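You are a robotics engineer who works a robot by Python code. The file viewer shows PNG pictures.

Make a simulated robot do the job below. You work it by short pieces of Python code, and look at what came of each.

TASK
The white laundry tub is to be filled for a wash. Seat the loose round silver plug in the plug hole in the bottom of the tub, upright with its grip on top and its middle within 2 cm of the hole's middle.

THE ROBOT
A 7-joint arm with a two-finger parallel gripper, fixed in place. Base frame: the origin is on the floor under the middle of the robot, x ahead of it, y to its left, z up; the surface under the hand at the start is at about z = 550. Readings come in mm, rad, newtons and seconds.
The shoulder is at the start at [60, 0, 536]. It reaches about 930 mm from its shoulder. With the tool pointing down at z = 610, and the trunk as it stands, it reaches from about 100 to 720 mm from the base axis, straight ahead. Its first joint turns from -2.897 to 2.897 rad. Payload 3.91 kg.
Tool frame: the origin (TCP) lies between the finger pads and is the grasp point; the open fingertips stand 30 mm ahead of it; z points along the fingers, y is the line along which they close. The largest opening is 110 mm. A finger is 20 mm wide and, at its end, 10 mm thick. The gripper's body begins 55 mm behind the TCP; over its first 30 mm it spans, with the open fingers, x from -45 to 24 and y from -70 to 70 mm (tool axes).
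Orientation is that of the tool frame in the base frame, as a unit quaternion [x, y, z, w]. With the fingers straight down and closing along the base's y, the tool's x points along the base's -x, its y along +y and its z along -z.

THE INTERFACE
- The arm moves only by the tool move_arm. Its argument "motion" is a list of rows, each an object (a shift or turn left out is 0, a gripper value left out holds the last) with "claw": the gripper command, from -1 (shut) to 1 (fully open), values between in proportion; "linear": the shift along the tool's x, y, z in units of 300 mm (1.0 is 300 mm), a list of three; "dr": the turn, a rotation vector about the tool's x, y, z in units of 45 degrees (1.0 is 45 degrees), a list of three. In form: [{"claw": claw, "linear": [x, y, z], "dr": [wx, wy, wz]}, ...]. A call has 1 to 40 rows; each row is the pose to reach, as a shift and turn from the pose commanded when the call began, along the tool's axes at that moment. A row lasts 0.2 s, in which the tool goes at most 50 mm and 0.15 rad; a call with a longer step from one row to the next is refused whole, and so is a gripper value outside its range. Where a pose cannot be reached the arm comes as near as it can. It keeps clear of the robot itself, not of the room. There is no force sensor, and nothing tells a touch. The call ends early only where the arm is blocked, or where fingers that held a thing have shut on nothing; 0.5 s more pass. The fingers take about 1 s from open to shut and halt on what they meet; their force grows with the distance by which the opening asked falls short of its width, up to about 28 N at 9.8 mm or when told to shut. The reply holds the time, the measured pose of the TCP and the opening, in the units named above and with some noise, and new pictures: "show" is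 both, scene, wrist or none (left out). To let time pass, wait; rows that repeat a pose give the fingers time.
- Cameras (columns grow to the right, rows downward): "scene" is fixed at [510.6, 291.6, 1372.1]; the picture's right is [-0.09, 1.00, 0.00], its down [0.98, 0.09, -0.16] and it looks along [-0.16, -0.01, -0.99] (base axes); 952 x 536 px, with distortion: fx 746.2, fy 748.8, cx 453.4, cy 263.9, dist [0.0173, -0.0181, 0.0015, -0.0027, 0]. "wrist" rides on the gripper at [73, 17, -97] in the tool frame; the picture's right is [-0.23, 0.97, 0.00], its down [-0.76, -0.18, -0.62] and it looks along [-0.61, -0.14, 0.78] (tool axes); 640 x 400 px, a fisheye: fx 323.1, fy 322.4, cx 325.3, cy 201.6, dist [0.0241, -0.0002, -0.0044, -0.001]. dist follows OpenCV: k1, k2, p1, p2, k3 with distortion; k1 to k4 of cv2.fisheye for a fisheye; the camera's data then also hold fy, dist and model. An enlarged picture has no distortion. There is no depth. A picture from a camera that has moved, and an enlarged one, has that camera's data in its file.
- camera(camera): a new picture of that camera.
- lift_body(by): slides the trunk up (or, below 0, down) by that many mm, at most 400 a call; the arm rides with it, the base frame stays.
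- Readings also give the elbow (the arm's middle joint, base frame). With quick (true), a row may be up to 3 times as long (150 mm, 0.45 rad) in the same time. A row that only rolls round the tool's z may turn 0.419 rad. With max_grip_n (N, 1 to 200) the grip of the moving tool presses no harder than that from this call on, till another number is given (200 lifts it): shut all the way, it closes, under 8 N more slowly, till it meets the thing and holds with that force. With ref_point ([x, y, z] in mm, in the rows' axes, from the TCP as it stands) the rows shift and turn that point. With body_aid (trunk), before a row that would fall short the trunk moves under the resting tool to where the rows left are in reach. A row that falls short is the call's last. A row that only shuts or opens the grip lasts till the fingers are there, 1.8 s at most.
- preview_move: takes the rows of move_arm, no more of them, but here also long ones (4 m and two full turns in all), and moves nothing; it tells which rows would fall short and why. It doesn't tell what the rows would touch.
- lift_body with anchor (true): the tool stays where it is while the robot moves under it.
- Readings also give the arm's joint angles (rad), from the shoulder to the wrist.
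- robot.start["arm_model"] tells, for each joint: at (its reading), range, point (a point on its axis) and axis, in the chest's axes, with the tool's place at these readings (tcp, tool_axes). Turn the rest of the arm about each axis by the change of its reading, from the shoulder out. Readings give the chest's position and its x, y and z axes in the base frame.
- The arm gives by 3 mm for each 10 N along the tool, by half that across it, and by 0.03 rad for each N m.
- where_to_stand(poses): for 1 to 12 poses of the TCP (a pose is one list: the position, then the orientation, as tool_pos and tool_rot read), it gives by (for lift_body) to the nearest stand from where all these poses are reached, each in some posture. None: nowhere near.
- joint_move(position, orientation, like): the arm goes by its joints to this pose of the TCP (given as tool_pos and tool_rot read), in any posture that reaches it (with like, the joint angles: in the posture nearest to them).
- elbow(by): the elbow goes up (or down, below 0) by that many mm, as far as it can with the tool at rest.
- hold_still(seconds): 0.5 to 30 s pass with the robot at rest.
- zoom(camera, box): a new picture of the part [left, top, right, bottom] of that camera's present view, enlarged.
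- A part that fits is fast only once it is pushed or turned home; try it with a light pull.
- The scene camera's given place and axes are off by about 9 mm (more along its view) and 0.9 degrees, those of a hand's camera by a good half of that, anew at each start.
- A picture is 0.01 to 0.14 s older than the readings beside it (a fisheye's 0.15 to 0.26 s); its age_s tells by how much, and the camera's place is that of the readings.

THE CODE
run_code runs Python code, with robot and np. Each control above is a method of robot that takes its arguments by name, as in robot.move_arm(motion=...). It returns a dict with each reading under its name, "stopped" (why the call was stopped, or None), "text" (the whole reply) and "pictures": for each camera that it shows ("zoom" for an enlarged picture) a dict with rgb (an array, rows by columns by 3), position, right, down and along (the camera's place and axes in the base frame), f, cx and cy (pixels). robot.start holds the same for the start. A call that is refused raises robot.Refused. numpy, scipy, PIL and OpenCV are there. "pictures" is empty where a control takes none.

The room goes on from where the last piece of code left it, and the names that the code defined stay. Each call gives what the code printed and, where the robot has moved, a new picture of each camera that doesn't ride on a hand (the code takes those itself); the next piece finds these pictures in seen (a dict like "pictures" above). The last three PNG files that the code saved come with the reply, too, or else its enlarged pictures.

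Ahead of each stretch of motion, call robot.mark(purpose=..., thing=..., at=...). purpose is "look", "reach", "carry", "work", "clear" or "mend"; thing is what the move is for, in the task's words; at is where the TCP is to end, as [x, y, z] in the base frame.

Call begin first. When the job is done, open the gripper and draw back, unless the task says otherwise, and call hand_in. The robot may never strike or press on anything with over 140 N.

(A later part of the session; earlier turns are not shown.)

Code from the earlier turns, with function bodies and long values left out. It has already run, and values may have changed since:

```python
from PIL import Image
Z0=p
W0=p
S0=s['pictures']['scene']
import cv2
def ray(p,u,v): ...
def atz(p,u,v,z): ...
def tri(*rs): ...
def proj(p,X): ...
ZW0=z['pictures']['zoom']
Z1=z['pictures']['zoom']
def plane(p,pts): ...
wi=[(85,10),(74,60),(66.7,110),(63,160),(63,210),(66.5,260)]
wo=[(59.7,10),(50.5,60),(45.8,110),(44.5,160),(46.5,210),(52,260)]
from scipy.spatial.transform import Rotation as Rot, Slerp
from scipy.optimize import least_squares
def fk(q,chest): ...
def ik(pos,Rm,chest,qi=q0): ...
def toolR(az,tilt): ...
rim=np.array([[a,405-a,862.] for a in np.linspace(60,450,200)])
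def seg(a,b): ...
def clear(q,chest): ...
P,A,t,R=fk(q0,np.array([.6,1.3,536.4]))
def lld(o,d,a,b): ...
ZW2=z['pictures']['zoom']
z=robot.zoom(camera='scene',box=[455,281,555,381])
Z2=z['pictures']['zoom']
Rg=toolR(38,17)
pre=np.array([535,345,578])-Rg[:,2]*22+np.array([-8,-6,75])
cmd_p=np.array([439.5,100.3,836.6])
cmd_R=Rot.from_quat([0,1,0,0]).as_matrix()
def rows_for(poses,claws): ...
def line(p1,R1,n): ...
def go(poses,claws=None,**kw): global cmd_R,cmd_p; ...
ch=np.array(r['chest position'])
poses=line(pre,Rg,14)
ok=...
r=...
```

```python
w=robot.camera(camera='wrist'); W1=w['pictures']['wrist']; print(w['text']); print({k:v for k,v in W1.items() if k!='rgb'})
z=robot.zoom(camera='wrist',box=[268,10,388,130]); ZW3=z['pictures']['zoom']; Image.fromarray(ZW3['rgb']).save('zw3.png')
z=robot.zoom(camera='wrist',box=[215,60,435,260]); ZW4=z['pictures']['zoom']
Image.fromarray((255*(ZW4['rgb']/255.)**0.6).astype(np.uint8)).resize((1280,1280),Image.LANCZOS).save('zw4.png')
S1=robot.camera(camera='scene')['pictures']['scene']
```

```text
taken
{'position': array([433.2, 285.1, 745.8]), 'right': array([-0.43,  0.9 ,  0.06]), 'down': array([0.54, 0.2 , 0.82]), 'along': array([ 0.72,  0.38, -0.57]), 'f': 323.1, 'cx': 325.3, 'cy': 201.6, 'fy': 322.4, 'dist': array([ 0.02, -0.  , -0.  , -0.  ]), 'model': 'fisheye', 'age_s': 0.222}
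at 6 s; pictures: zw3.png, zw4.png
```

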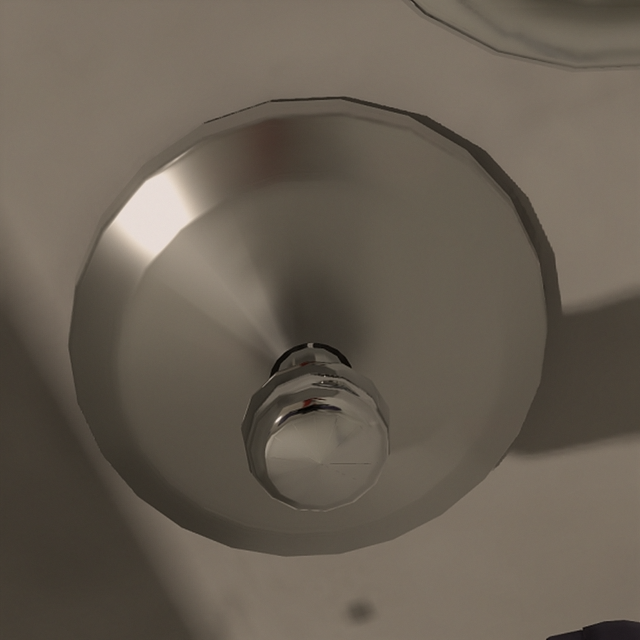

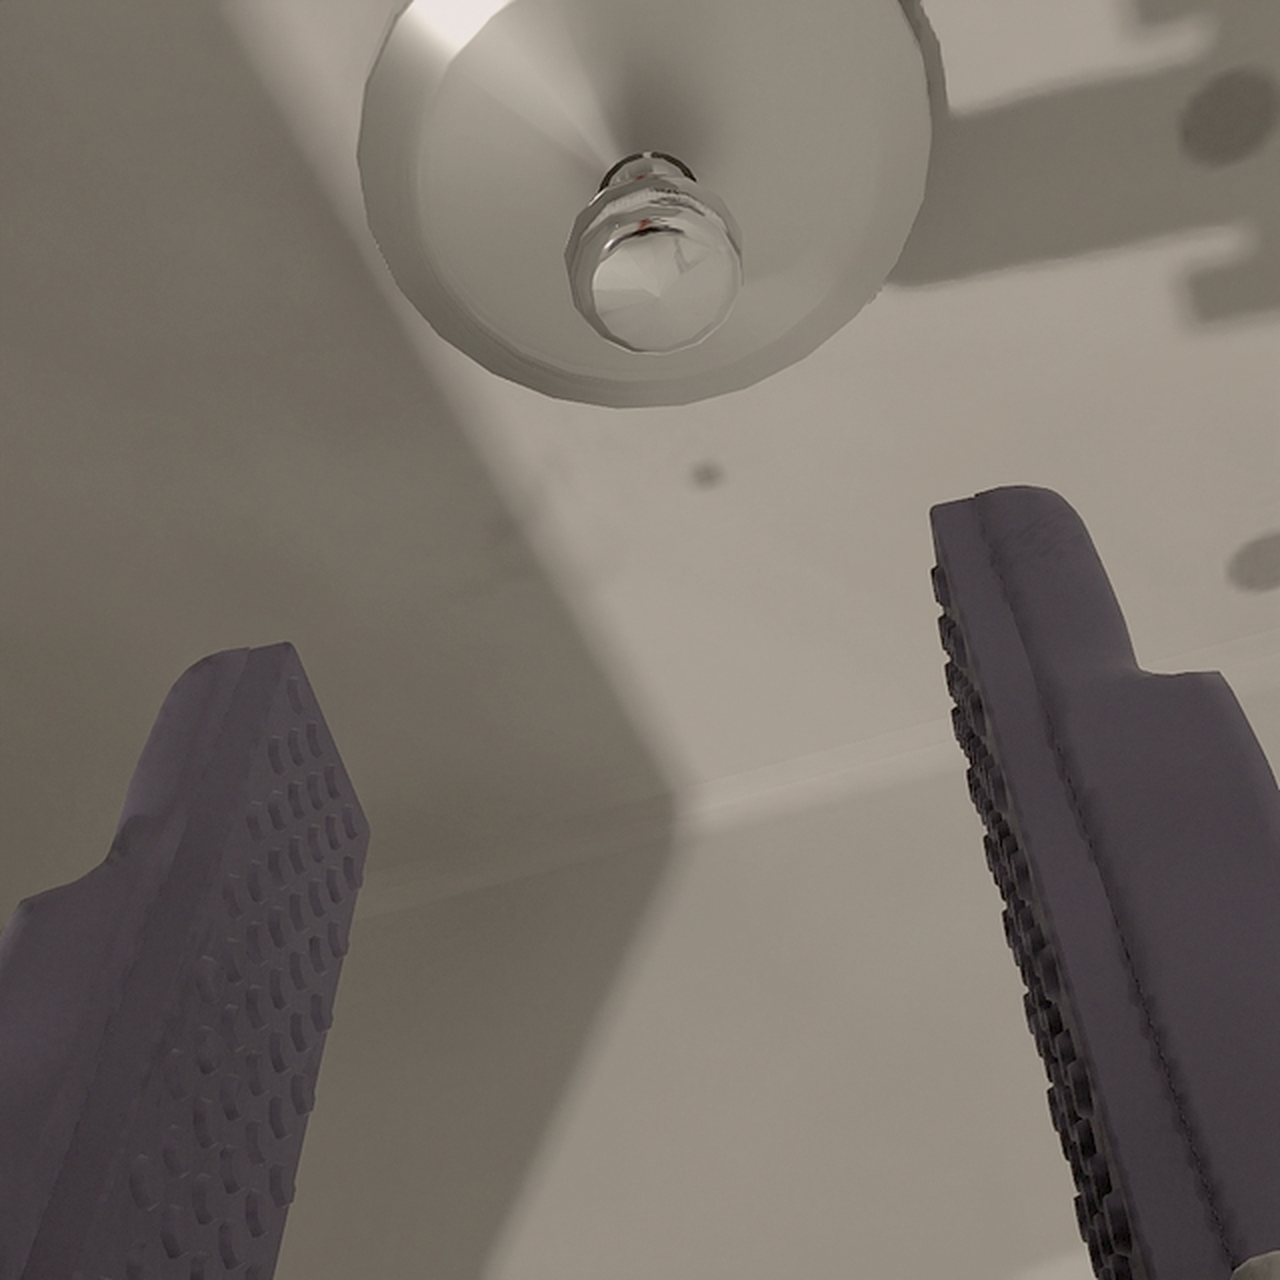

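```python
def cen(p,u,v,r):
    g=p['rgb'].astype(float).mean(2)
    for _ in range(3):
        u0,v0=int(round(u)),int(round(v)); ys,xs=np.mgrid[max(0,v0-r):v0+r+1,u0-r:u0+r+1]; a=g[ys,xs]
        bg=np.percentile(a,75); lo=a.min(); wgt=np.clip((bg-a)/(bg-lo)-0.3,0,0.4)
        u,v=(wgt*xs).sum()/wgt.sum(),(wgt*ys).sum()/wgt.sum()
    return u,v
obs={'knob':[('s',Z1,(473,273)),('w',ZW2,(366,394)),('w',ZW3,(321,463))],
 'B':[('s',Z1,(824,116)),('w',ZW0,(393.5,368)),('w',ZW4,(613.5,57.5))],
 'small':[('s',Z1,(608,517)),('w',ZW2,(397,524)),('w',ZW3,(360,611))],
 'C':[('s',Z0,cen(Z0,745,478,25)),('w',ZW0,cen(ZW0,492,473,26)),('w',W1,cen(W1,438,141,10))],
 'A':[('s',Z0,cen(Z0,231,163,25)),('w',W0,cen(W0,459,37,8))],
 'D':[('s',S0,cen(S0,331,400,9)),('w',W0,cen(W0,398,110,8)),('w',W1,(66.3,5.2))],
 'F':[('s',Z0,cen(Z0,778,371,9)),('w',ZW0,cen(ZW0,567,360,10)),('w',W1,cen(W1,479,113,3))],
 'drain':[('s',Z2,(482,271)),('w',ZW0,(265,243))]}
Tp1=np.array(r['tool_pos']);TR1=Rot.from_quat(r['tool_rot']).as_matrix()
Tp0=np.array(robot.start['tool_pos']);TR0=Rot.from_quat(robot.start['tool_rot']).as_matrix()
fing=[(ZW4,(144.8,321.2),Tp1+TR1@[10,-25,30]),(ZW4,(184.8,415),Tp1+TR1@[-10,-25,30]),(ZW4,(465,253),Tp1+TR1@[10,25,30]),
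 (W0,(198.8,169.7),Tp0+TR0@[10,-55.4,30]),(W0,(214.8,201.7),Tp0+TR0@[-10,-55.4,30]),(W0,(450.7,117.7),Tp0+TR0@[10,55.4,30]),(W0,(451.7,157.3),Tp0+TR0@[-10,55.4,30])]
for p,uv,X in fing: print(uv,proj(p,X))
def adj(p,e):
    C=np.c_[p['right'],p['down'],p['along']]; C2=C@Rot.from_rotvec(e[3:]).as_matrix()
    q=dict(p); q['position']=p['position']+C@e[:3]; q['right'],q['down'],q['along']=C2.T; return q
names=list(obs)
for k in names:
    print(k,tri(*[ray(p,*uv) for c,p,uv in obs[k]]), tri(*[ray(p,*uv) for c,p,uv in obs[k] if c=='w']) if len(obs[k])>2 else '')
def solve(usef):
    def res(x):
        E={'s':x[:6],'w':x[6:12]}; out=list(x[:3]/np.array([5,5,9]))+list(x[3:6]/0.01)+list(x[6:9]/3)+list(x[9:12]/0.006)
        for i,k in enumerate(names):
            X=x[12+3*i:15+3*i]
            for c,p,uv in obs[k]:
                o,d=ray(adj(p,E[c]),*uv); out+=list(np.cross(X-o,d)/0.5)
        if usef:
            for p,uv,X in fing:
                o,d=ray(adj(p,E['w']),*uv); out+=list(np.cross(X-o,d)/0.8)
        return np.array(out)
    x0=np.r_[np.zeros(12),np.concatenate([tri(*[ray(p,*uv) for c,p,uv in obs[k]])[0] for k in names])]
    s=least_squares(res,x0,x_scale='jac'); sd=np.sqrt(np.diag(np.linalg.inv(s.jac.T@s.jac)))
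    print('cost',s.cost,s.x[:3],np.degrees(s.x[3:6]),s.x[6:9],np.degrees(s.x[9:12]))
    for i,k in enumerate(names): print(' ',k,s.x[12+3*i:15+3*i],sd[12+3*i:15+3*i])
    return s.x
xa=solve(False); xb=solve(True)
```

```text
(144.8, 321.2) [166.44 311.57]
(184.8, 415) [203.36 405.51]
(465, 253) [463.02 249.1 ]
(198.8, 169.7) [208.36 161.69]
(214.8, 201.7) [224.49 193.91]
(450.7, 117.7) [444.11 112.8 ]
(451.7, 157.3) [445.6  151.34]
knob (array([534.96, 346.65, 587.54]), [3.6, 3.7, 3.4]) (array([528.44, 342.96, 596.77]), [2.7, 2.7])
B (array([502.31, 407.68, 563.29]), [3.7, 4.1, 4.2]) (array([481.09, 369.28, 617.51]), [1.9, 1.9])
small (array([575.86, 375.93, 561.02]), [3.8, 4.3, 3.8]) (array([570.68, 373.83, 566.84]), [3.5, 3.5])
C (array([557.61, 464.66, 561.47]), [3.8, 4.5, 4.0]) (array([570.77, 489.83, 536.41]), [3.5, 3.5])
A (array([454.22, 251.92, 567.83]), [3.1, 3.1]) 
D (array([535.55, 166.18, 559.21]), [4.2, 3.7, 2.4]) (array([532.17, 169.06, 563.36]), [1.3, 1.3])
F (array([515.21, 474.41, 562.46]), [3.7, 4.3, 4.2]) (array([619.22, 729.9 , 306.58]), [0.6, 0.6])
drain (array([446.54, 344.08, 572.47]), [3.0, 3.0]) 
cost 4.925882201146498 [-0.32  0.58 -0.44] [-0.04  0.05  0.06] [-1.36  1.44  2.82] [-0.31 -0.57 -0.48]
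  knob [539.26 344.99 582.71] [2.18 2.32 3.34]
  B [506.95 407.6  555.37] [2.03 2.62 3.58]
  small [580.29 373.94 556.73] [2.38 2.56 3.45]
  C [562.33 463.87 555.51] [2.3 3.  3.5]
  A [457.06 249.89 555.83] [1.96 2.04 3.7 ]
  D [539.04 162.71 557.73] [2.38 2.21 3.39]
  F [519.84 474.6  555.08] [2.09 3.02 3.52]
  drain [449.25 344.06 559.16] [1.83 2.25 3.62]
cost 16.51182622784452 [1.03 1.09 5.19] [-0.09  0.32 -0.02] [ 2.57 -4.02  9.41] [-0.15 -0.42 -0.48]
  knob [539.22 350.5  573.69] [1.2  0.94 1.78]
  B [506.73 413.56 546.07] [1.08 1.44 2.16]
  small [580.42 379.8  547.32] [1.41 1.1  1.91]
  C [562.35 470.31 546.  ] [1.4  1.72 2.03]
  A [456.81 255.04 547.  ] [1.02 0.76 2.2 ]
  D [539.03 167.75 549.  ] [1.27 0.63 1.45]
  F [519.62 481.04 545.67] [1.17 1.87 2.1 ]
  drain [448.89 349.55 550.2 ] [0.9  1.15 2.19]
at 6 s; pictures: none, as the robot has not moved
```

```python
fing2=[(ZW4,(144.8,321.2),Tp1,TR1,1,-1,49.3),(ZW4,(184.8,415),Tp1,TR1,-1,-1,49.3),(ZW4,(465,253),Tp1,TR1,1,1,49.3),
 (W0,(198.8,169.7),Tp0,TR0,1,-1,110),(W0,(214.8,201.7),Tp0,TR0,-1,-1,110),(W0,(450.7,117.7),Tp0,TR0,1,1,110),(W0,(451.7,157.3),Tp0,TR0,-1,1,110)]
def solve2(sz):
    def res(x):
        E={'s':x[:6],'w':x[6:12]}; out=list(x[:3]/np.array([6,6,12]))+list(x[3:6]/0.012)+list(x[6:9]/np.array([3.5,3.5,7]))+list(x[9:12]/0.007)
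        g=x[-3:]; out+=[g[0]/1,(g[1]-.5)/1,g[2]/sz]
        for i,k in enumerate(names):
            X=x[12+3*i:15+3*i]
            for c,p,uv in obs[k]:
                o,d=ray(adj(p,E[c]),*uv); out+=list(np.cross(X-o,d)/0.6)
        for p,uv,T,R,sx,sy,gap in fing2:
            X=T+R@[sx*(10+g[0]),sy*(gap/2+g[1]),30+g[2]]
            o,d=ray(adj(p,E['w']),*uv); out+=list(np.cross(X-o,d)/0.4)
        return np.array(out)
    s=least_squares(res,np.r_[xa,0,0,0],x_scale='jac'); sd=np.sqrt(np.diag(np.linalg.inv(s.jac.T@s.jac)))
    print('cost',s.cost,s.x[:3],np.degrees(s.x[3:6]),s.x[6:9],np.degrees(s.x[9:12]),'g',s.x[-3:])
    for i,k in enumerate(names): print(' ',k,s.x[12+3*i:15+3*i],sd[12+3*i:15+3*i])
    return s.x
xc=solve2(0.7); xd=solve2(5)
for x in (xc,):
    kn=x[12:15]; pw=adj(ZW3,x[6:12]); im=ZW3['rgb'].copy(); im=cv2.resize(im,(1280,1280),interpolation=cv2.INTER_CUBIC)
    pw2=adj(ZW2,x[6:12]); im2=cv2.resize(ZW2['rgb'].copy(),(1280,1280),interpolation=cv2.INTER_CUBIC)
    for pp,ii,uv in ((pw,im,(321,463)),(pw2,im2,(366,394))):
      off=np.array(uv)-proj(pp,kn)
      for rad,dz,col in ((34,-24,(255,0,0)),(10,-5,(0,255,0)),(10,-9,(0,255,255)),(5.5,-18,(0,0,255))):
        for a in np.linspace(0,2*np.pi,60):
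            u=(proj(pp,kn+[rad*np.cos(a),rad*np.sin(a),dz])+off)*2+.5; cv2.circle(ii,(int(u[0]),int(u[1])),2,col,-1)
    Image.fromarray(np.hstack([im,im2])).save('fit.png')
```

```text
cost 25.133076703451913 [0.98 1.16 4.96] [-0.1   0.35  0.06] [ 2.6  -3.67 10.12] [-0.01 -0.44 -0.38] g [-0.32  0.45 -0.11]
  knob [539.58 350.8  573.08] [1.49 1.16 2.3 ]
  B [507.11 414.   545.52] [1.34 1.77 2.74]
  small [580.86 380.13 546.52] [1.75 1.37 2.41]
  C [562.89 470.78 545.3 ] [1.72 2.12 2.54]
  A [456.91 255.4  546.41] [1.23 0.92 2.82]
  D [539.06 167.89 548.34] [1.5  0.73 1.99]
  F [520.11 481.54 545.13] [1.44 2.3  2.64]
  drain [449.14 350.   549.75] [1.11 1.41 2.8 ]
cost 24.916256436704547 [0.92 0.95 3.93] [-0.07  0.33  0.06] [ 2.71 -2.42  8.86] [ 0.04 -0.48 -0.42] g [-0.33  0.39 -1.99]
  knob [539.17 350.37 574.87] [1.61 1.33 3.56]
  B [506.72 413.49 547.29] [1.47 1.93 3.84]
  small [580.4  379.66 548.26] [1.89 1.54 3.59]
  C [562.44 470.24 546.95] [1.85 2.28 3.58]
  A [456.59 255.04 548.41] [1.32 1.07 4.15]
  D [538.63 167.63 550.39] [1.63 0.83 3.69]
  F [519.7  480.99 546.8 ] [1.56 2.45 3.67]
  drain [448.82 349.54 551.67] [1.21 1.57 4.04]
at 6 s; pictures: none, as the robot has not moved
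```

```python
C0=np.c_[W0['right'],W0['down'],W0['along']]; Ct=TR0.T@C0; ct=TR0.T@(W0['position']-Tp0); print(Ct,ct)
def toolof(p,ref=None):
    C=np.c_[p['right'],p['down'],p['along']]; R=C@Ct.T; return p['position']-R@ct,R
for nm,p in (('W0',W0),('ZW0',ZW0),('ZW2',ZW2),('W1',W1),('ZW3',ZW3),('ZW4',ZW4)):
    print(nm,p['position'],p['along'].round(4).tolist(),p['f'],p['cx'],p['cy'])
print(toolof(W1)[0],Tp1,cmd_p, Rot.from_matrix(toolof(W1)[1].T@cmd_R).as_rotvec()*57.3)
```

```text
[[-0.23 -0.76 -0.61]
 [ 0.97 -0.18 -0.14]
 [ 0.   -0.62  0.78]] [ 72.29  16.9  -97.26]
W0 [367.4 117.2 934.1] [0.6058, -0.1435, -0.7826] 323.1 325.3 201.6
ZW0 [367.4 117.2 934.1] [0.6058, -0.1435, -0.7826] 815.3 -396.1 813.2
ZW2 [367.4 117.2 934.1] [0.6058, -0.1435, -0.7826] 1930.6 -1150.8 1128.0
W1 [433.2 285.1 745.8] [0.7248, 0.3848, -0.5715] 323.1 325.3 201.6
ZW3 [433.2 285.1 745.8] [0.7248, 0.3848, -0.5715] 1414.1 306.0 958.9
ZW4 [433.2 285.1 745.8] [0.7248, 0.3848, -0.5715] 849.1 320.8 445.8
[520.34 331.81 673.71] [520.9 332.5 675.6] [521.93 335.04 674.04] [-0.08 -0.15  0.16]
at 6 s; pictures: none, as the robot has not moved
```

View /workdir/runs/start0/fit.png

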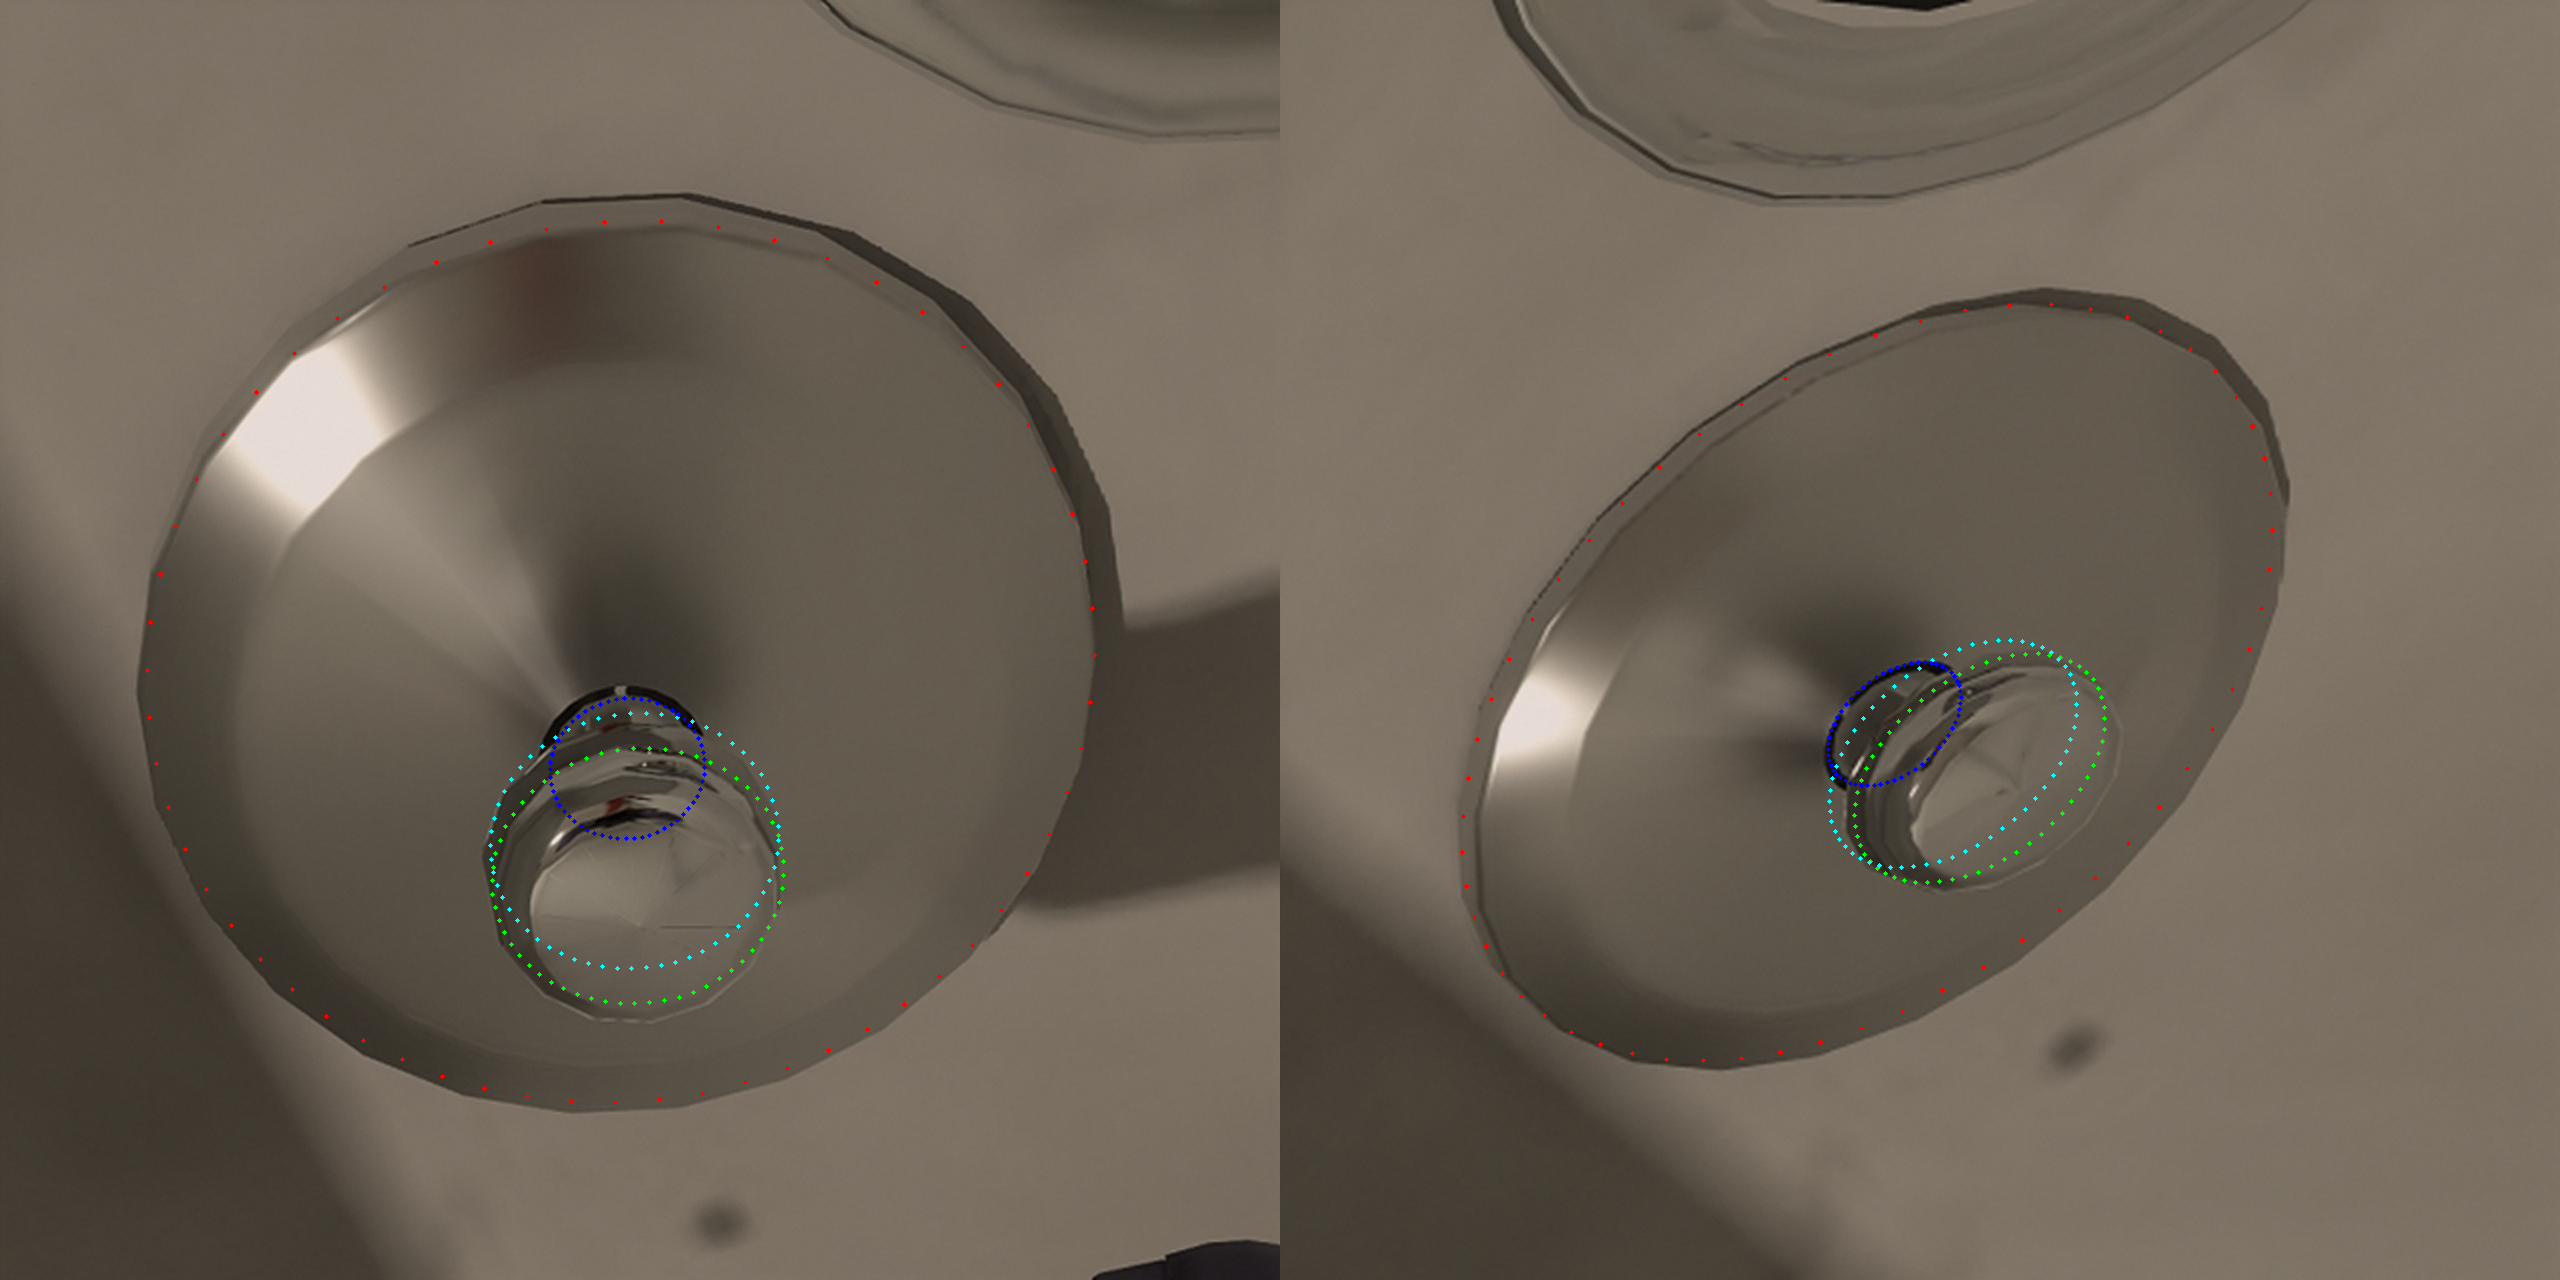

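```python
ct1=TR1.T@(W1['position']-Tp1); print(ct,ct1); ctn=np.array([73,17,-97.])
def intool(p):
    q=dict(p); q['position']=ctn; q['right'],q['down'],q['along']=Ct.T; return q
def station(p): return int(np.argmin([np.linalg.norm(p['position']-s) for s in STN]))
STN=[W0['position'],W1['position']]
def solve3(sz,show=True):
    n=len(names); ns=len(STN)
    def res(x):
        E={'s':x[:6],'w':x[6:12]}; out=list(x[:3]/np.array([6,6,12]))+list(x[3:6]/0.012)+list(x[6:9]/np.array([3.5,3.5,7]))+list(x[9:12]/0.007)
        g=x[-3:]; out+=[g[0]/1,(g[1]-.5)/1,g[2]/sz]
        N=x[12+3*n:-3].reshape(ns,6); out+=list((N/np.array([1,1,1,.002,.002,.002])).ravel())
        for i,k in enumerate(names):
            X=x[12+3*i:15+3*i]
            for c,p,uv in obs[k]:
                e=E[c]+(N[station(p)] if c=='w' else 0)
                o,d=ray(adj(p,e),*uv); out+=list(np.cross(X-o,d)/0.3)
        for p,uv,T,R,sx,sy,gap in fing2:
            X=np.array([sx*(10+g[0]),sy*(gap/2+g[1]),30+g[2]])
            o,d=ray(adj(intool(p),E['w']),*uv); out+=list(np.cross(X-o,d)/0.3)
        return np.array(out)
    x0=np.r_[np.zeros(12),np.concatenate([tri(*[ray(p,*uv) for c,p,uv in obs[k]])[0] for k in names]),np.zeros(6*ns+3)]
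    s=least_squares(res,x0,x_scale='jac'); sd=np.sqrt(np.diag(np.linalg.inv(s.jac.T@s.jac)))
    print('cost',s.cost,s.x[:3],np.degrees(s.x[3:6]),s.x[6:9],np.degrees(s.x[9:12]),'g',s.x[-3:])
    for i,k in enumerate(names): print(' ',k,s.x[12+3*i:15+3*i],sd[12+3*i:15+3*i])
    return s.x
xe=solve3(0.7); xf=solve3(5)
qn=np.array(r['joint angles']); ch=np.array(r['chest position']); print(clear(qn,ch),fk(qn,ch)[0][3],r['elbow'])
Pn=fk(qn,ch)[0]
for uv in [(200,42),(300,195),(400,340),(325,0),(410,140),(492,280),(160,0),(180,35)]:
    o,d=ray(S1,*uv); print(uv,lld(o,d,Pn[5],Pn[4]))
print(proj(S1,Pn[3]))
```

```text
[ 72.29  16.9  -97.26] [ 73.72  16.36 -95.73]
cost 8.053011941500662 [0.3  2.2  6.51] [-0.04  0.4   0.04] [ 2.24 -3.92  9.62] [-0.13 -0.36 -0.17] g [-0.45  0.67 -0.16]
  knob [539.34 350.65 574.37] [1.53 1.39 2.2 ]
  B [506.96 413.58 547.38] [1.48 1.77 2.5 ]
  small [580.44 379.82 548.25] [1.75 1.6  2.41]
  C [562.5  469.95 547.59] [1.75 2.13 2.58]
  A [456.94 255.55 547.03] [1.32 1.08 2.42]
  D [538.96 168.17 548.25] [1.61 1.05 2.22]
  F [519.92 480.7  547.4 ] [1.59 2.2  2.59]
  drain [449.15 349.89 550.81] [1.29 1.42 2.42]
cost 7.55190413858286 [0.27 1.89 4.81] [0.   0.37 0.04] [ 2.31 -1.98  7.39] [-0.1  -0.39 -0.19] g [-0.46  0.63 -3.21]
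  knob [538.72 350.03 577.59] [1.65 1.52 3.9 ]
  B [506.38 412.81 550.65] [1.59 1.93 4.12]
  small [579.71 379.12 551.51] [1.89 1.75 4.06]
  C [561.8  469.07 550.81] [1.88 2.3  4.13]
  A [456.47 255.09 550.44] [1.4  1.17 4.18]
  D [538.33 167.89 551.64] [1.73 1.09 4.05]
  F [519.31 479.8  550.63] [1.7  2.37 4.14]
  drain [448.68 349.25 554.16] [1.37 1.56 4.14]
{'elbow': 130, 'upper': 146, 'upl': 115, 'fore': 107, 'e2f': 101, 'forel': 81} [210.97  86.32 967.27] [210.4, 86.9, 966.9]
(200, 42) (np.float64(38.9), 235)
(300, 195) (np.float64(40.2), 131)
(400, 340) (np.float64(38.7), 18)
(325, 0) (np.float64(36.2), 219)
(410, 140) (np.float64(35.7), 124)
(492, 280) (np.float64(33.5), 18)
(160, 0) (np.float64(44.4), 265)
(180, 35) (np.float64(46.1), 244)
[ 157.   -150.01]
at 6 s; pictures: none, as the robot has not moved
```

```python
grasp=np.array([539.3,350.5,568.5])-Rg[:,2]*23+np.array([.7,1.4,0])
print(grasp,clear(ik(grasp,Rg,ch),ch))
robot.mark(purpose='reach',thing='round silver plug',at=[float(round(x)) for x in grasp])
r=go(line(grasp,Rg,7),show='wrist')
W2=robot.camera(camera='wrist')['pictures']['wrist']; Image.fromarray(W2['rgb']).resize((1280,800),Image.LANCZOS).save('w2.png')
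z=robot.zoom(camera='wrist',box=[215,60,435,260]); ZW5=z['pictures']['zoom']
Image.fromarray((255*(ZW5['rgb']/255.)**0.7).astype(np.uint8)).resize((1280,1280),Image.LANCZOS).save('zw5.png')
```

```text
[534.7  347.76 590.5 ] {'elbow': 84, 'upper': 103, 'upl': 69, 'fore': 97, 'e2f': 70, 'forel': 57}
t: 7.7
tool_pos: [533.5, 346.6, 590.8]
tool_rot: [-0.322, 0.935, 0.046, 0.139]
finger_gap: 49.1
joint angles: [-0.504, 0.506, 0.166, 1.637, -0.117, 0.709, 0.054]
elbow: [244.9, 109.2, 942.1]
joints allow a turn about the tool's z of: [3.84, -3.665]
trunk travel left (down, up): [-188.0, 2.0]
chest position: [2.0, 1.3, 632.6]
chest axes: [[1.0, 0.0, -0.0022], [0.0, 1.0, -0.0029], [0.0022, 0.0029, 1.0]] None
at 8 s; pictures: scene, w2.png, zw5.png
```

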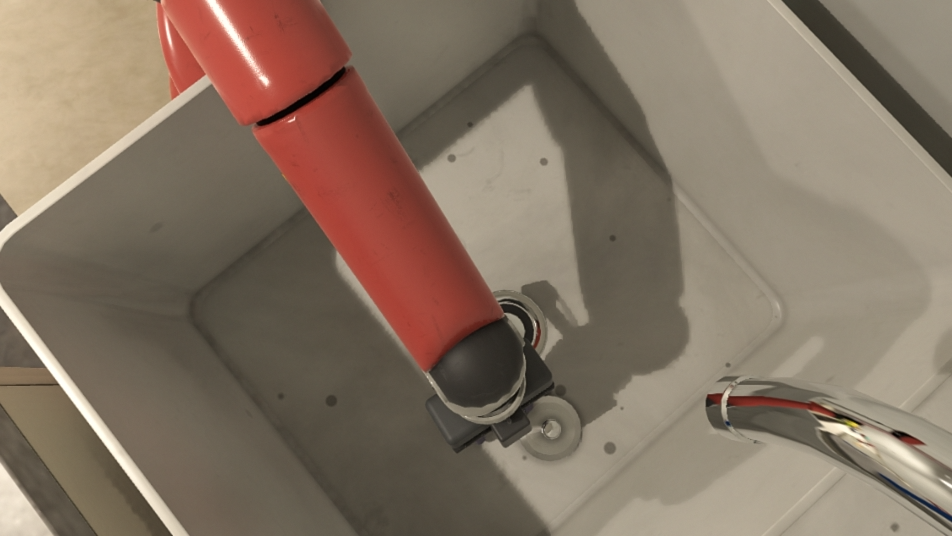

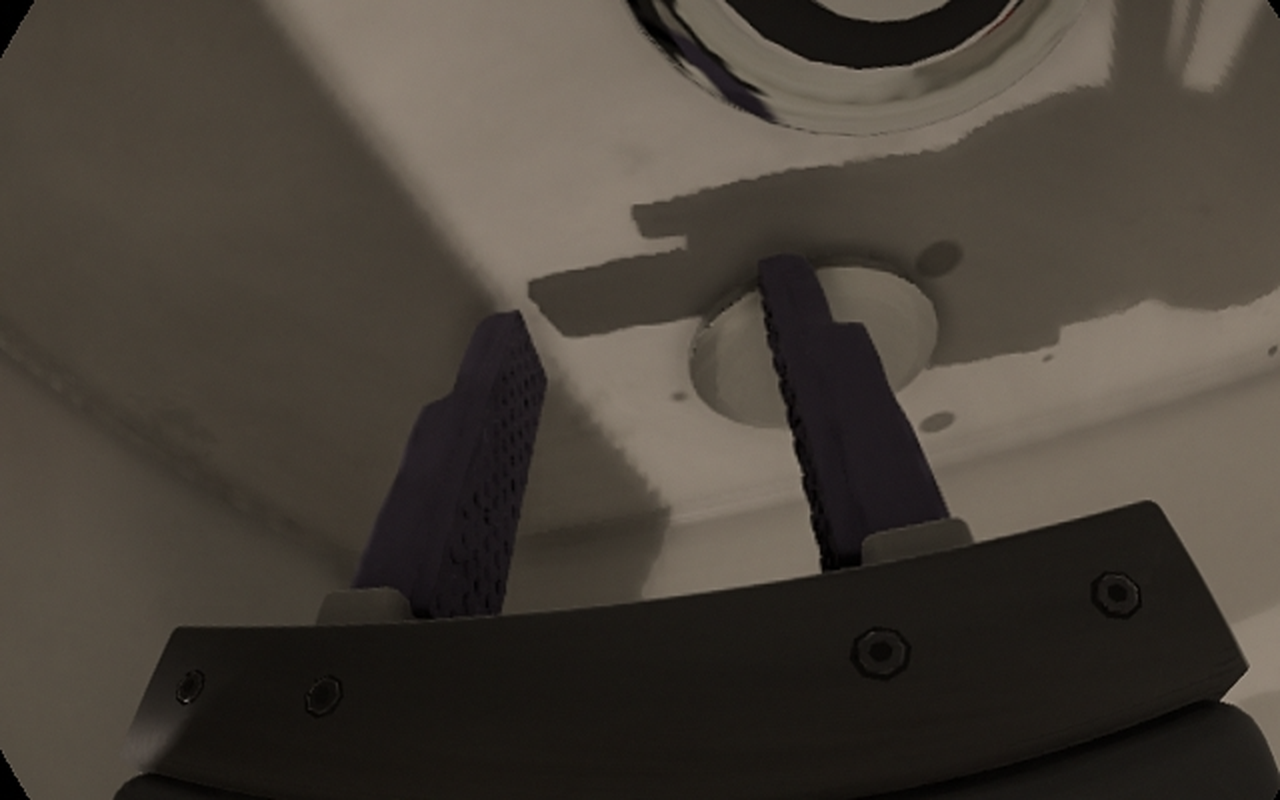

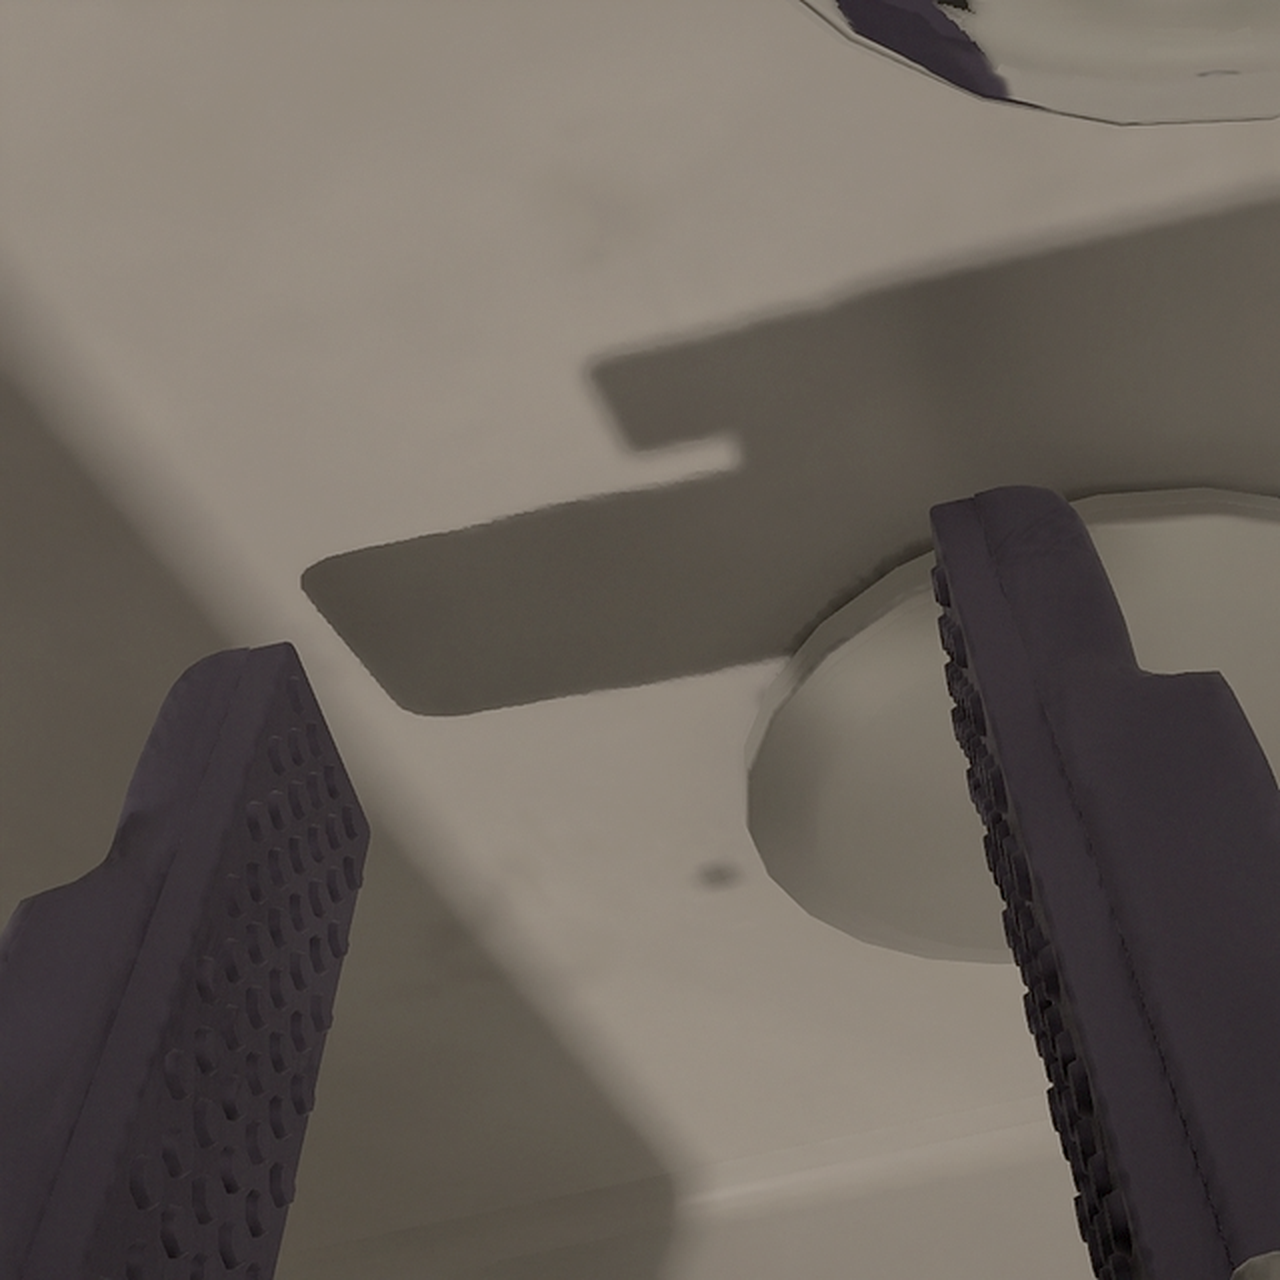

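```python
z=robot.zoom(camera='scene',box=[500,380,600,475]); Z3=z['pictures']['zoom']; Image.fromarray(Z3['rgb']).save('z3.png')
z=robot.zoom(camera='wrist',box=[330,100,490,250]); ZW6=z['pictures']['zoom']; Image.fromarray(ZW6['rgb']).save('zw6.png')
S2=robot.camera(camera='scene')['pictures']['scene']; Image.fromarray(S2['rgb']).save('s2.png')
```

```text
at 8 s; pictures: z3.png, zw6.png, s2.png
```

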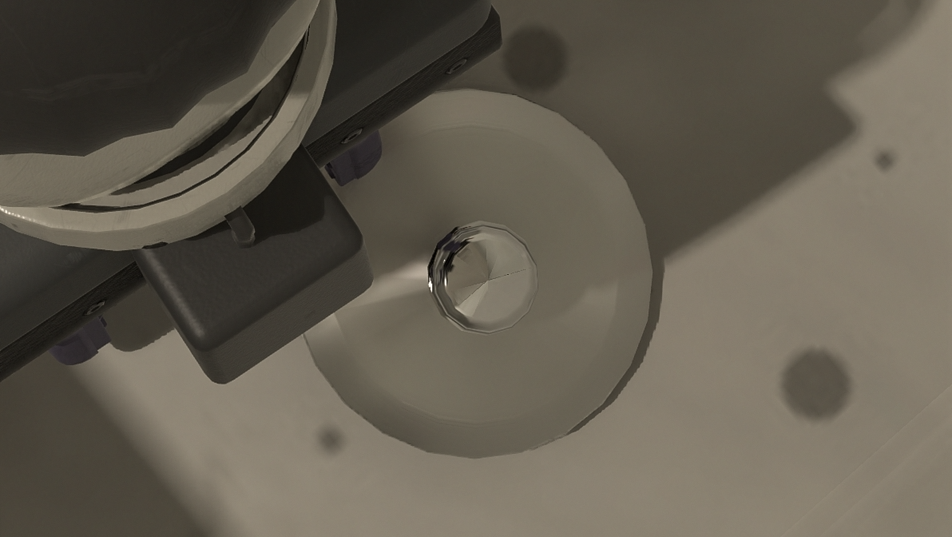

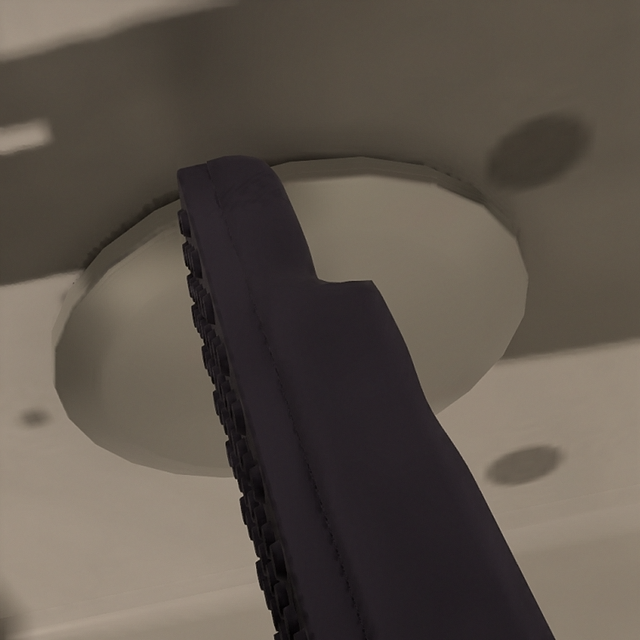

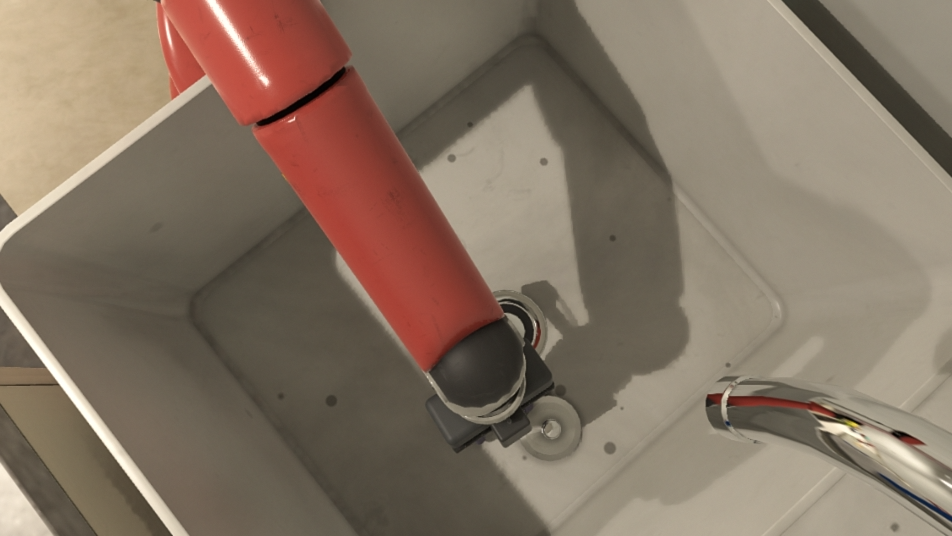

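```python
STN.append(W2['position'])
obs['B'].append(('w',ZW6,(538,151))); obs['C'].append(('w',ZW6,(523,465))); obs['small'].append(('w',ZW6,(34,417))); obs['F'].append(('w',W2,cen(W2,523.5,178.5,3)))
xe=solve3(0.7)
Es=xe[:6];Ew=xe[6:12]; kz=xe[14]
old=atz(adj(Z1,Es),473,273,kz); new=atz(adj(Z3,Es),488,280,kz); print(old,new,new-old)
n,c=plane(adj(W0,Ew),wi)
for q in [(242,58),(320,0)]:
    o,d=ray(adj(S0,Es),*q); print('in',o+d*(c-n@o)/(n@d))
for q in [(20,232),(110,159),(210,85)]:
    o,d=ray(adj(S2,Es),*q); print('in',o+d*(c-n@o)/(n@d))
n,c=plane(adj(W0,Ew),wo)
for q in [(199,80),(240,49),(304,0),(18,217)]:
    o,d=ray(adj(S0,Es),*q); print('out',o+d*(c-n@o)/(n@d))
qn=np.array(r['joint angles']); ch=np.array(r['chest position']); print('now',clear(qn,ch))
def ik2(pos,Rm,chest,q3):
    def f(q):
        P,A,t,R=fk(q,chest)
        return np.r_[t-pos,300*Rot.from_matrix(R.T@Rm).as_rotvec(),50*(q[2]-q3)]
    return least_squares(f,qn).x
dr=xe[12+3*names.index('drain'):15+3*names.index('drain')]
for tilt in (17,22,25,28):
    Rm=toolR(38,tilt); tcp=new-[0,0,6]-Rm[:,2]*23
    print(tilt,'plug',clear(ik2(tcp,Rm,ch,0.17),ch))
    for az in (38,20,0,-10,70):
        Rm=toolR(az,tilt); tcp=np.r_[dr[:2],kz-3]-Rm[:,2]*23; q=ik2(tcp,Rm,ch,0.17)
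        print('    drain',az,clear(q,ch),q)
print('knob in tool',Rg.T@(new-np.array(r['tool_pos'])))
```

```text
cost 8.771799114687056 [0.45 2.27 5.72] [-0.04  0.42  0.03] [ 2.14 -3.92  9.62] [-0.13 -0.33 -0.16] g [-0.45  0.67 -0.15]
  knob [539.61 351.09 574.04] [1.21 1.04 1.66]
  B [507.14 414.13 547.09] [1.16 1.32 1.8 ]
  small [580.8  380.37 547.75] [1.36 1.16 1.72]
  C [562.74 470.5  547.5 ] [1.35 1.56 1.81]
  A [457.09 255.87 546.6 ] [1.1  0.86 1.97]
  D [539.22 168.37 547.81] [1.36 0.85 1.85]
  F [520.21 481.35 547.07] [1.23 1.62 1.81]
  drain [449.28 350.35 550.43] [1.05 1.08 1.86]
[539.5  351.17 574.04] [547.82 404.07 574.04] [ 8.32 52.9   0.  ]
in [288.43 119.52 843.2 ]
in [238.51 171.89 845.31]
in [435.83  -3.41 868.32]
in [375.45  39.29 850.46]
in [315.31 102.83 853.44]
out [312.71  94.89 854.5 ]
out [286.08 120.55 853.42]
out [242.37 161.37 850.52]
out [424.33 -11.61 859.95]
now {'elbow': 88, 'upper': 109, 'upl': 75, 'fore': 94, 'e2f': 70, 'forel': 57}
17 plug {'elbow': 56, 'upper': 76, 'upl': 37, 'fore': 120, 'e2f': 55, 'forel': 52}
    drain 38 {'elbow': 138, 'upper': 153, 'upl': 122, 'fore': 74, 'e2f': 77, 'forel': 50} [-0.6   0.35  0.17  1.9  -0.15  0.61  0.2 ]
    drain 20 {'elbow': 133, 'upper': 148, 'upl': 117, 'fore': 76, 'e2f': 78, 'forel': 52} [-0.65  0.36  0.17  1.88 -0.31  0.66  0.67]
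    drain 0 {'elbow': 123, 'upper': 138, 'upl': 107, 'fore': 81, 'e2f': 78, 'forel': 55} [-0.69  0.39  0.17  1.83 -0.41  0.77  1.12]
    drain -10 {'elbow': 116, 'upper': 132, 'upl': 100, 'fore': 83, 'e2f': 78, 'forel': 57} [-0.71  0.41  0.17  1.8  -0.44  0.83  1.32]
    drain 70 {'elbow': 133, 'upper': 148, 'upl': 117, 'fore': 75, 'e2f': 77, 'forel': 51} [-0.53  0.37  0.17  1.87  0.15  0.67 -0.65]
22 plug {'elbow': 67, 'upper': 87, 'upl': 50, 'fore': 109, 'e2f': 61, 'forel': 54}
    drain 38 {'elbow': 149, 'upper': 162, 'upl': 132, 'fore': 65, 'e2f': 74, 'forel': 43} [-0.6   0.31  0.17  1.97 -0.19  0.49  0.24]
    drain 20 {'elbow': 143, 'upper': 157, 'upl': 126, 'fore': 69, 'e2f': 75, 'forel': 46} [-0.66  0.33  0.17  1.95 -0.43  0.57  0.79]
    drain 0 {'elbow': 129, 'upper': 144, 'upl': 113, 'fore': 75, 'e2f': 76, 'forel': 51} [-0.72  0.37  0.17  1.88 -0.55  0.72  1.26]
    drain -10 {'elbow': 120, 'upper': 135, 'upl': 104, 'fore': 79, 'e2f': 76, 'forel': 53} [-0.74  0.4   0.17  1.84 -0.57  0.8   1.45]
    drain 70 {'elbow': 142, 'upper': 157, 'upl': 126, 'fore': 68, 'e2f': 73, 'forel': 45} [-0.5   0.34  0.17  1.93  0.27  0.57 -0.78]
25 plug {'elbow': 73, 'upper': 93, 'upl': 57, 'fore': 103, 'e2f': 64, 'forel': 54}
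    drain 38 {'elbow': 154, 'upper': 167, 'upl': 137, 'fore': 60, 'e2f': 73, 'forel': 38} [-0.6   0.3   0.17  2.01 -0.22  0.41  0.28]
    drain 20 {'elbow': 147, 'upper': 161, 'upl': 130, 'fore': 64, 'e2f': 73, 'forel': 42} [-0.67  0.32  0.17  1.98 -0.52  0.51  0.89]
    drain 0 {'elbow': 132, 'upper': 146, 'upl': 116, 'fore': 72, 'e2f': 74, 'forel': 48} [-0.74  0.36  0.17  1.91 -0.65  0.69  1.35]
    drain -10 {'elbow': 121, 'upper': 137, 'upl': 106, 'fore': 76, 'e2f': 74, 'forel': 51} [-0.76  0.39  0.17  1.86 -0.66  0.79  1.53]
    drain 70 {'elbow': 147, 'upper': 161, 'upl': 130, 'fore': 63, 'e2f': 71, 'forel': 40} [-0.49  0.33  0.17  1.97  0.37  0.51 -0.88]
28 plug {'elbow': 78, 'upper': 99, 'upl': 63, 'fore': 98, 'e2f': 65, 'forel': 54}
    drain 38 {'elbow': 159, 'upper': 171, 'upl': 141, 'fore': 54, 'e2f': 72, 'forel': 33} [-0.6   0.28  0.17  2.05 -0.28  0.34  0.33]
    drain 20 {'elbow': 152, 'upper': 164, 'upl': 134, 'fore': 58, 'e2f': 71, 'forel': 37} [-0.68  0.3   0.17  2.02 -0.64  0.46  1.01]
    drain 0 {'elbow': 134, 'upper': 148, 'upl': 118, 'fore': 68, 'e2f': 71, 'forel': 44} [-0.75  0.36  0.17  1.94 -0.75  0.67  1.46]
    drain -10 {'elbow': 123, 'upper': 138, 'upl': 107, 'fore': 73, 'e2f': 72, 'forel': 48} [-0.78  0.39  0.17  1.89 -0.74  0.78  1.62]
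    drain 70 {'elbow': 151, 'upper': 164, 'upl': 134, 'fore': 57, 'e2f': 70, 'forel': 36} [-0.47  0.32  0.17  2.    0.49  0.47 -1.  ]
knob in tool [-39.73  36.47  29.67]
at 8 s; pictures: none, as the robot has not moved
```

```python
rim[:,2]=854
def bez(c1,c2,p1,R1,n):
    s=np.arange(1,n+1)/n; s=3*s**2-2*s**3
    sl=Slerp([0,1],Rot.from_matrix([cmd_R,R1]))
    return [((1-x)**3*cmd_p+3*x*(1-x)**2*c1+3*x*x*(1-x)*c2+x**3*p1,sl(min(1,x)).as_matrix()) for x in s]
Rg2=toolR(38,25); fw=np.array([np.cos(np.radians(38)),np.sin(np.radians(38)),0]); lf=Rg2[:,1]
grasp2=new-[0,0,5.7]-Rg2@[1.5,0,23]+np.array([1,1.3,0])
poses=bez(cmd_p+[0,0,30]+lf*20,grasp2+[0,0,30]-fw*15,grasp2,Rg2,9)
for p,R in poses:
    c=clear(ik2(p,R,ch,.17),ch); print(p,c['elbow'],c['fore'],'knob in tool',R.T@(new-p),'low',(p+R@[10,0,30])[2].round(1))
robot.mark(purpose='mend',thing='round silver plug',at=[float(round(x)) for x in grasp2])
r=go(poses)
W3=robot.camera(camera='wrist')['pictures']['wrist']
z=robot.zoom(camera='wrist',box=[215,60,435,260]); ZW7=z['pictures']['zoom']
im=cv2.resize((255*(ZW7['rgb']/255.)**0.7).astype(np.uint8),(1280,1280),interpolation=cv2.INTER_CUBIC)
u=proj(adj(ZW7,Ew),new)*2+.5; cv2.circle(im,(int(u[0]),int(u[1])),4,(255,0,0),-1)
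Image.fromarray(im).save('zw7.png')
```

```text
[533.51 349.42 593.47] 94 100 knob in tool [-37.13  34.25  31.89] low 561.9
[530.98 354.23 600.39] 97 100 knob in tool [-33.66  28.91  38.65] low 568.8
[528.94 361.86 607.67] 99 101 knob in tool [-27.64  21.64  45.13] low 576.0
[528.71 371.41 612.12] 99 103 knob in tool [-19.74  13.97  47.93] low 580.5
[530.62 381.33 611.96] 96 104 knob in tool [-11.61   7.33  45.41] low 580.4
[534.09 389.89 607.22] 90 106 knob in tool [-5.08  2.73 38.17] low 575.7
[537.97 395.92 599.78] 85 107 knob in tool [-1.21  0.36 28.71] low 568.3
[541.03 399.21 592.81] 81 108 knob in tool [ 0.27 -0.35 20.53] low 561.4
[542.23 400.22 589.82] 79 108 knob in tool [ 0.53 -0.41 17.16] low 558.4
t: 9.8
tool_pos: [541.0, 398.6, 591.2]
tool_rot: [-0.317, 0.923, 0.07, 0.205]
finger_gap: 49.1
joint angles: [-0.595, 0.541, 0.14, 1.606, -0.164, 0.564, 0.157]
elbow: [243.4, 130.4, 935.2]
joints allow a turn about the tool's z of: [3.665, -3.84]
trunk travel left (down, up): [-188.0, 2.0]
chest position: [2.0, 1.5, 632.6]
chest axes: [[1.0, 0.0, -0.0022], [0.0, 1.0, -0.0031], [0.0022, 0.0031, 1.0]] None
at 10 s; pictures: scene, zw7.png
```

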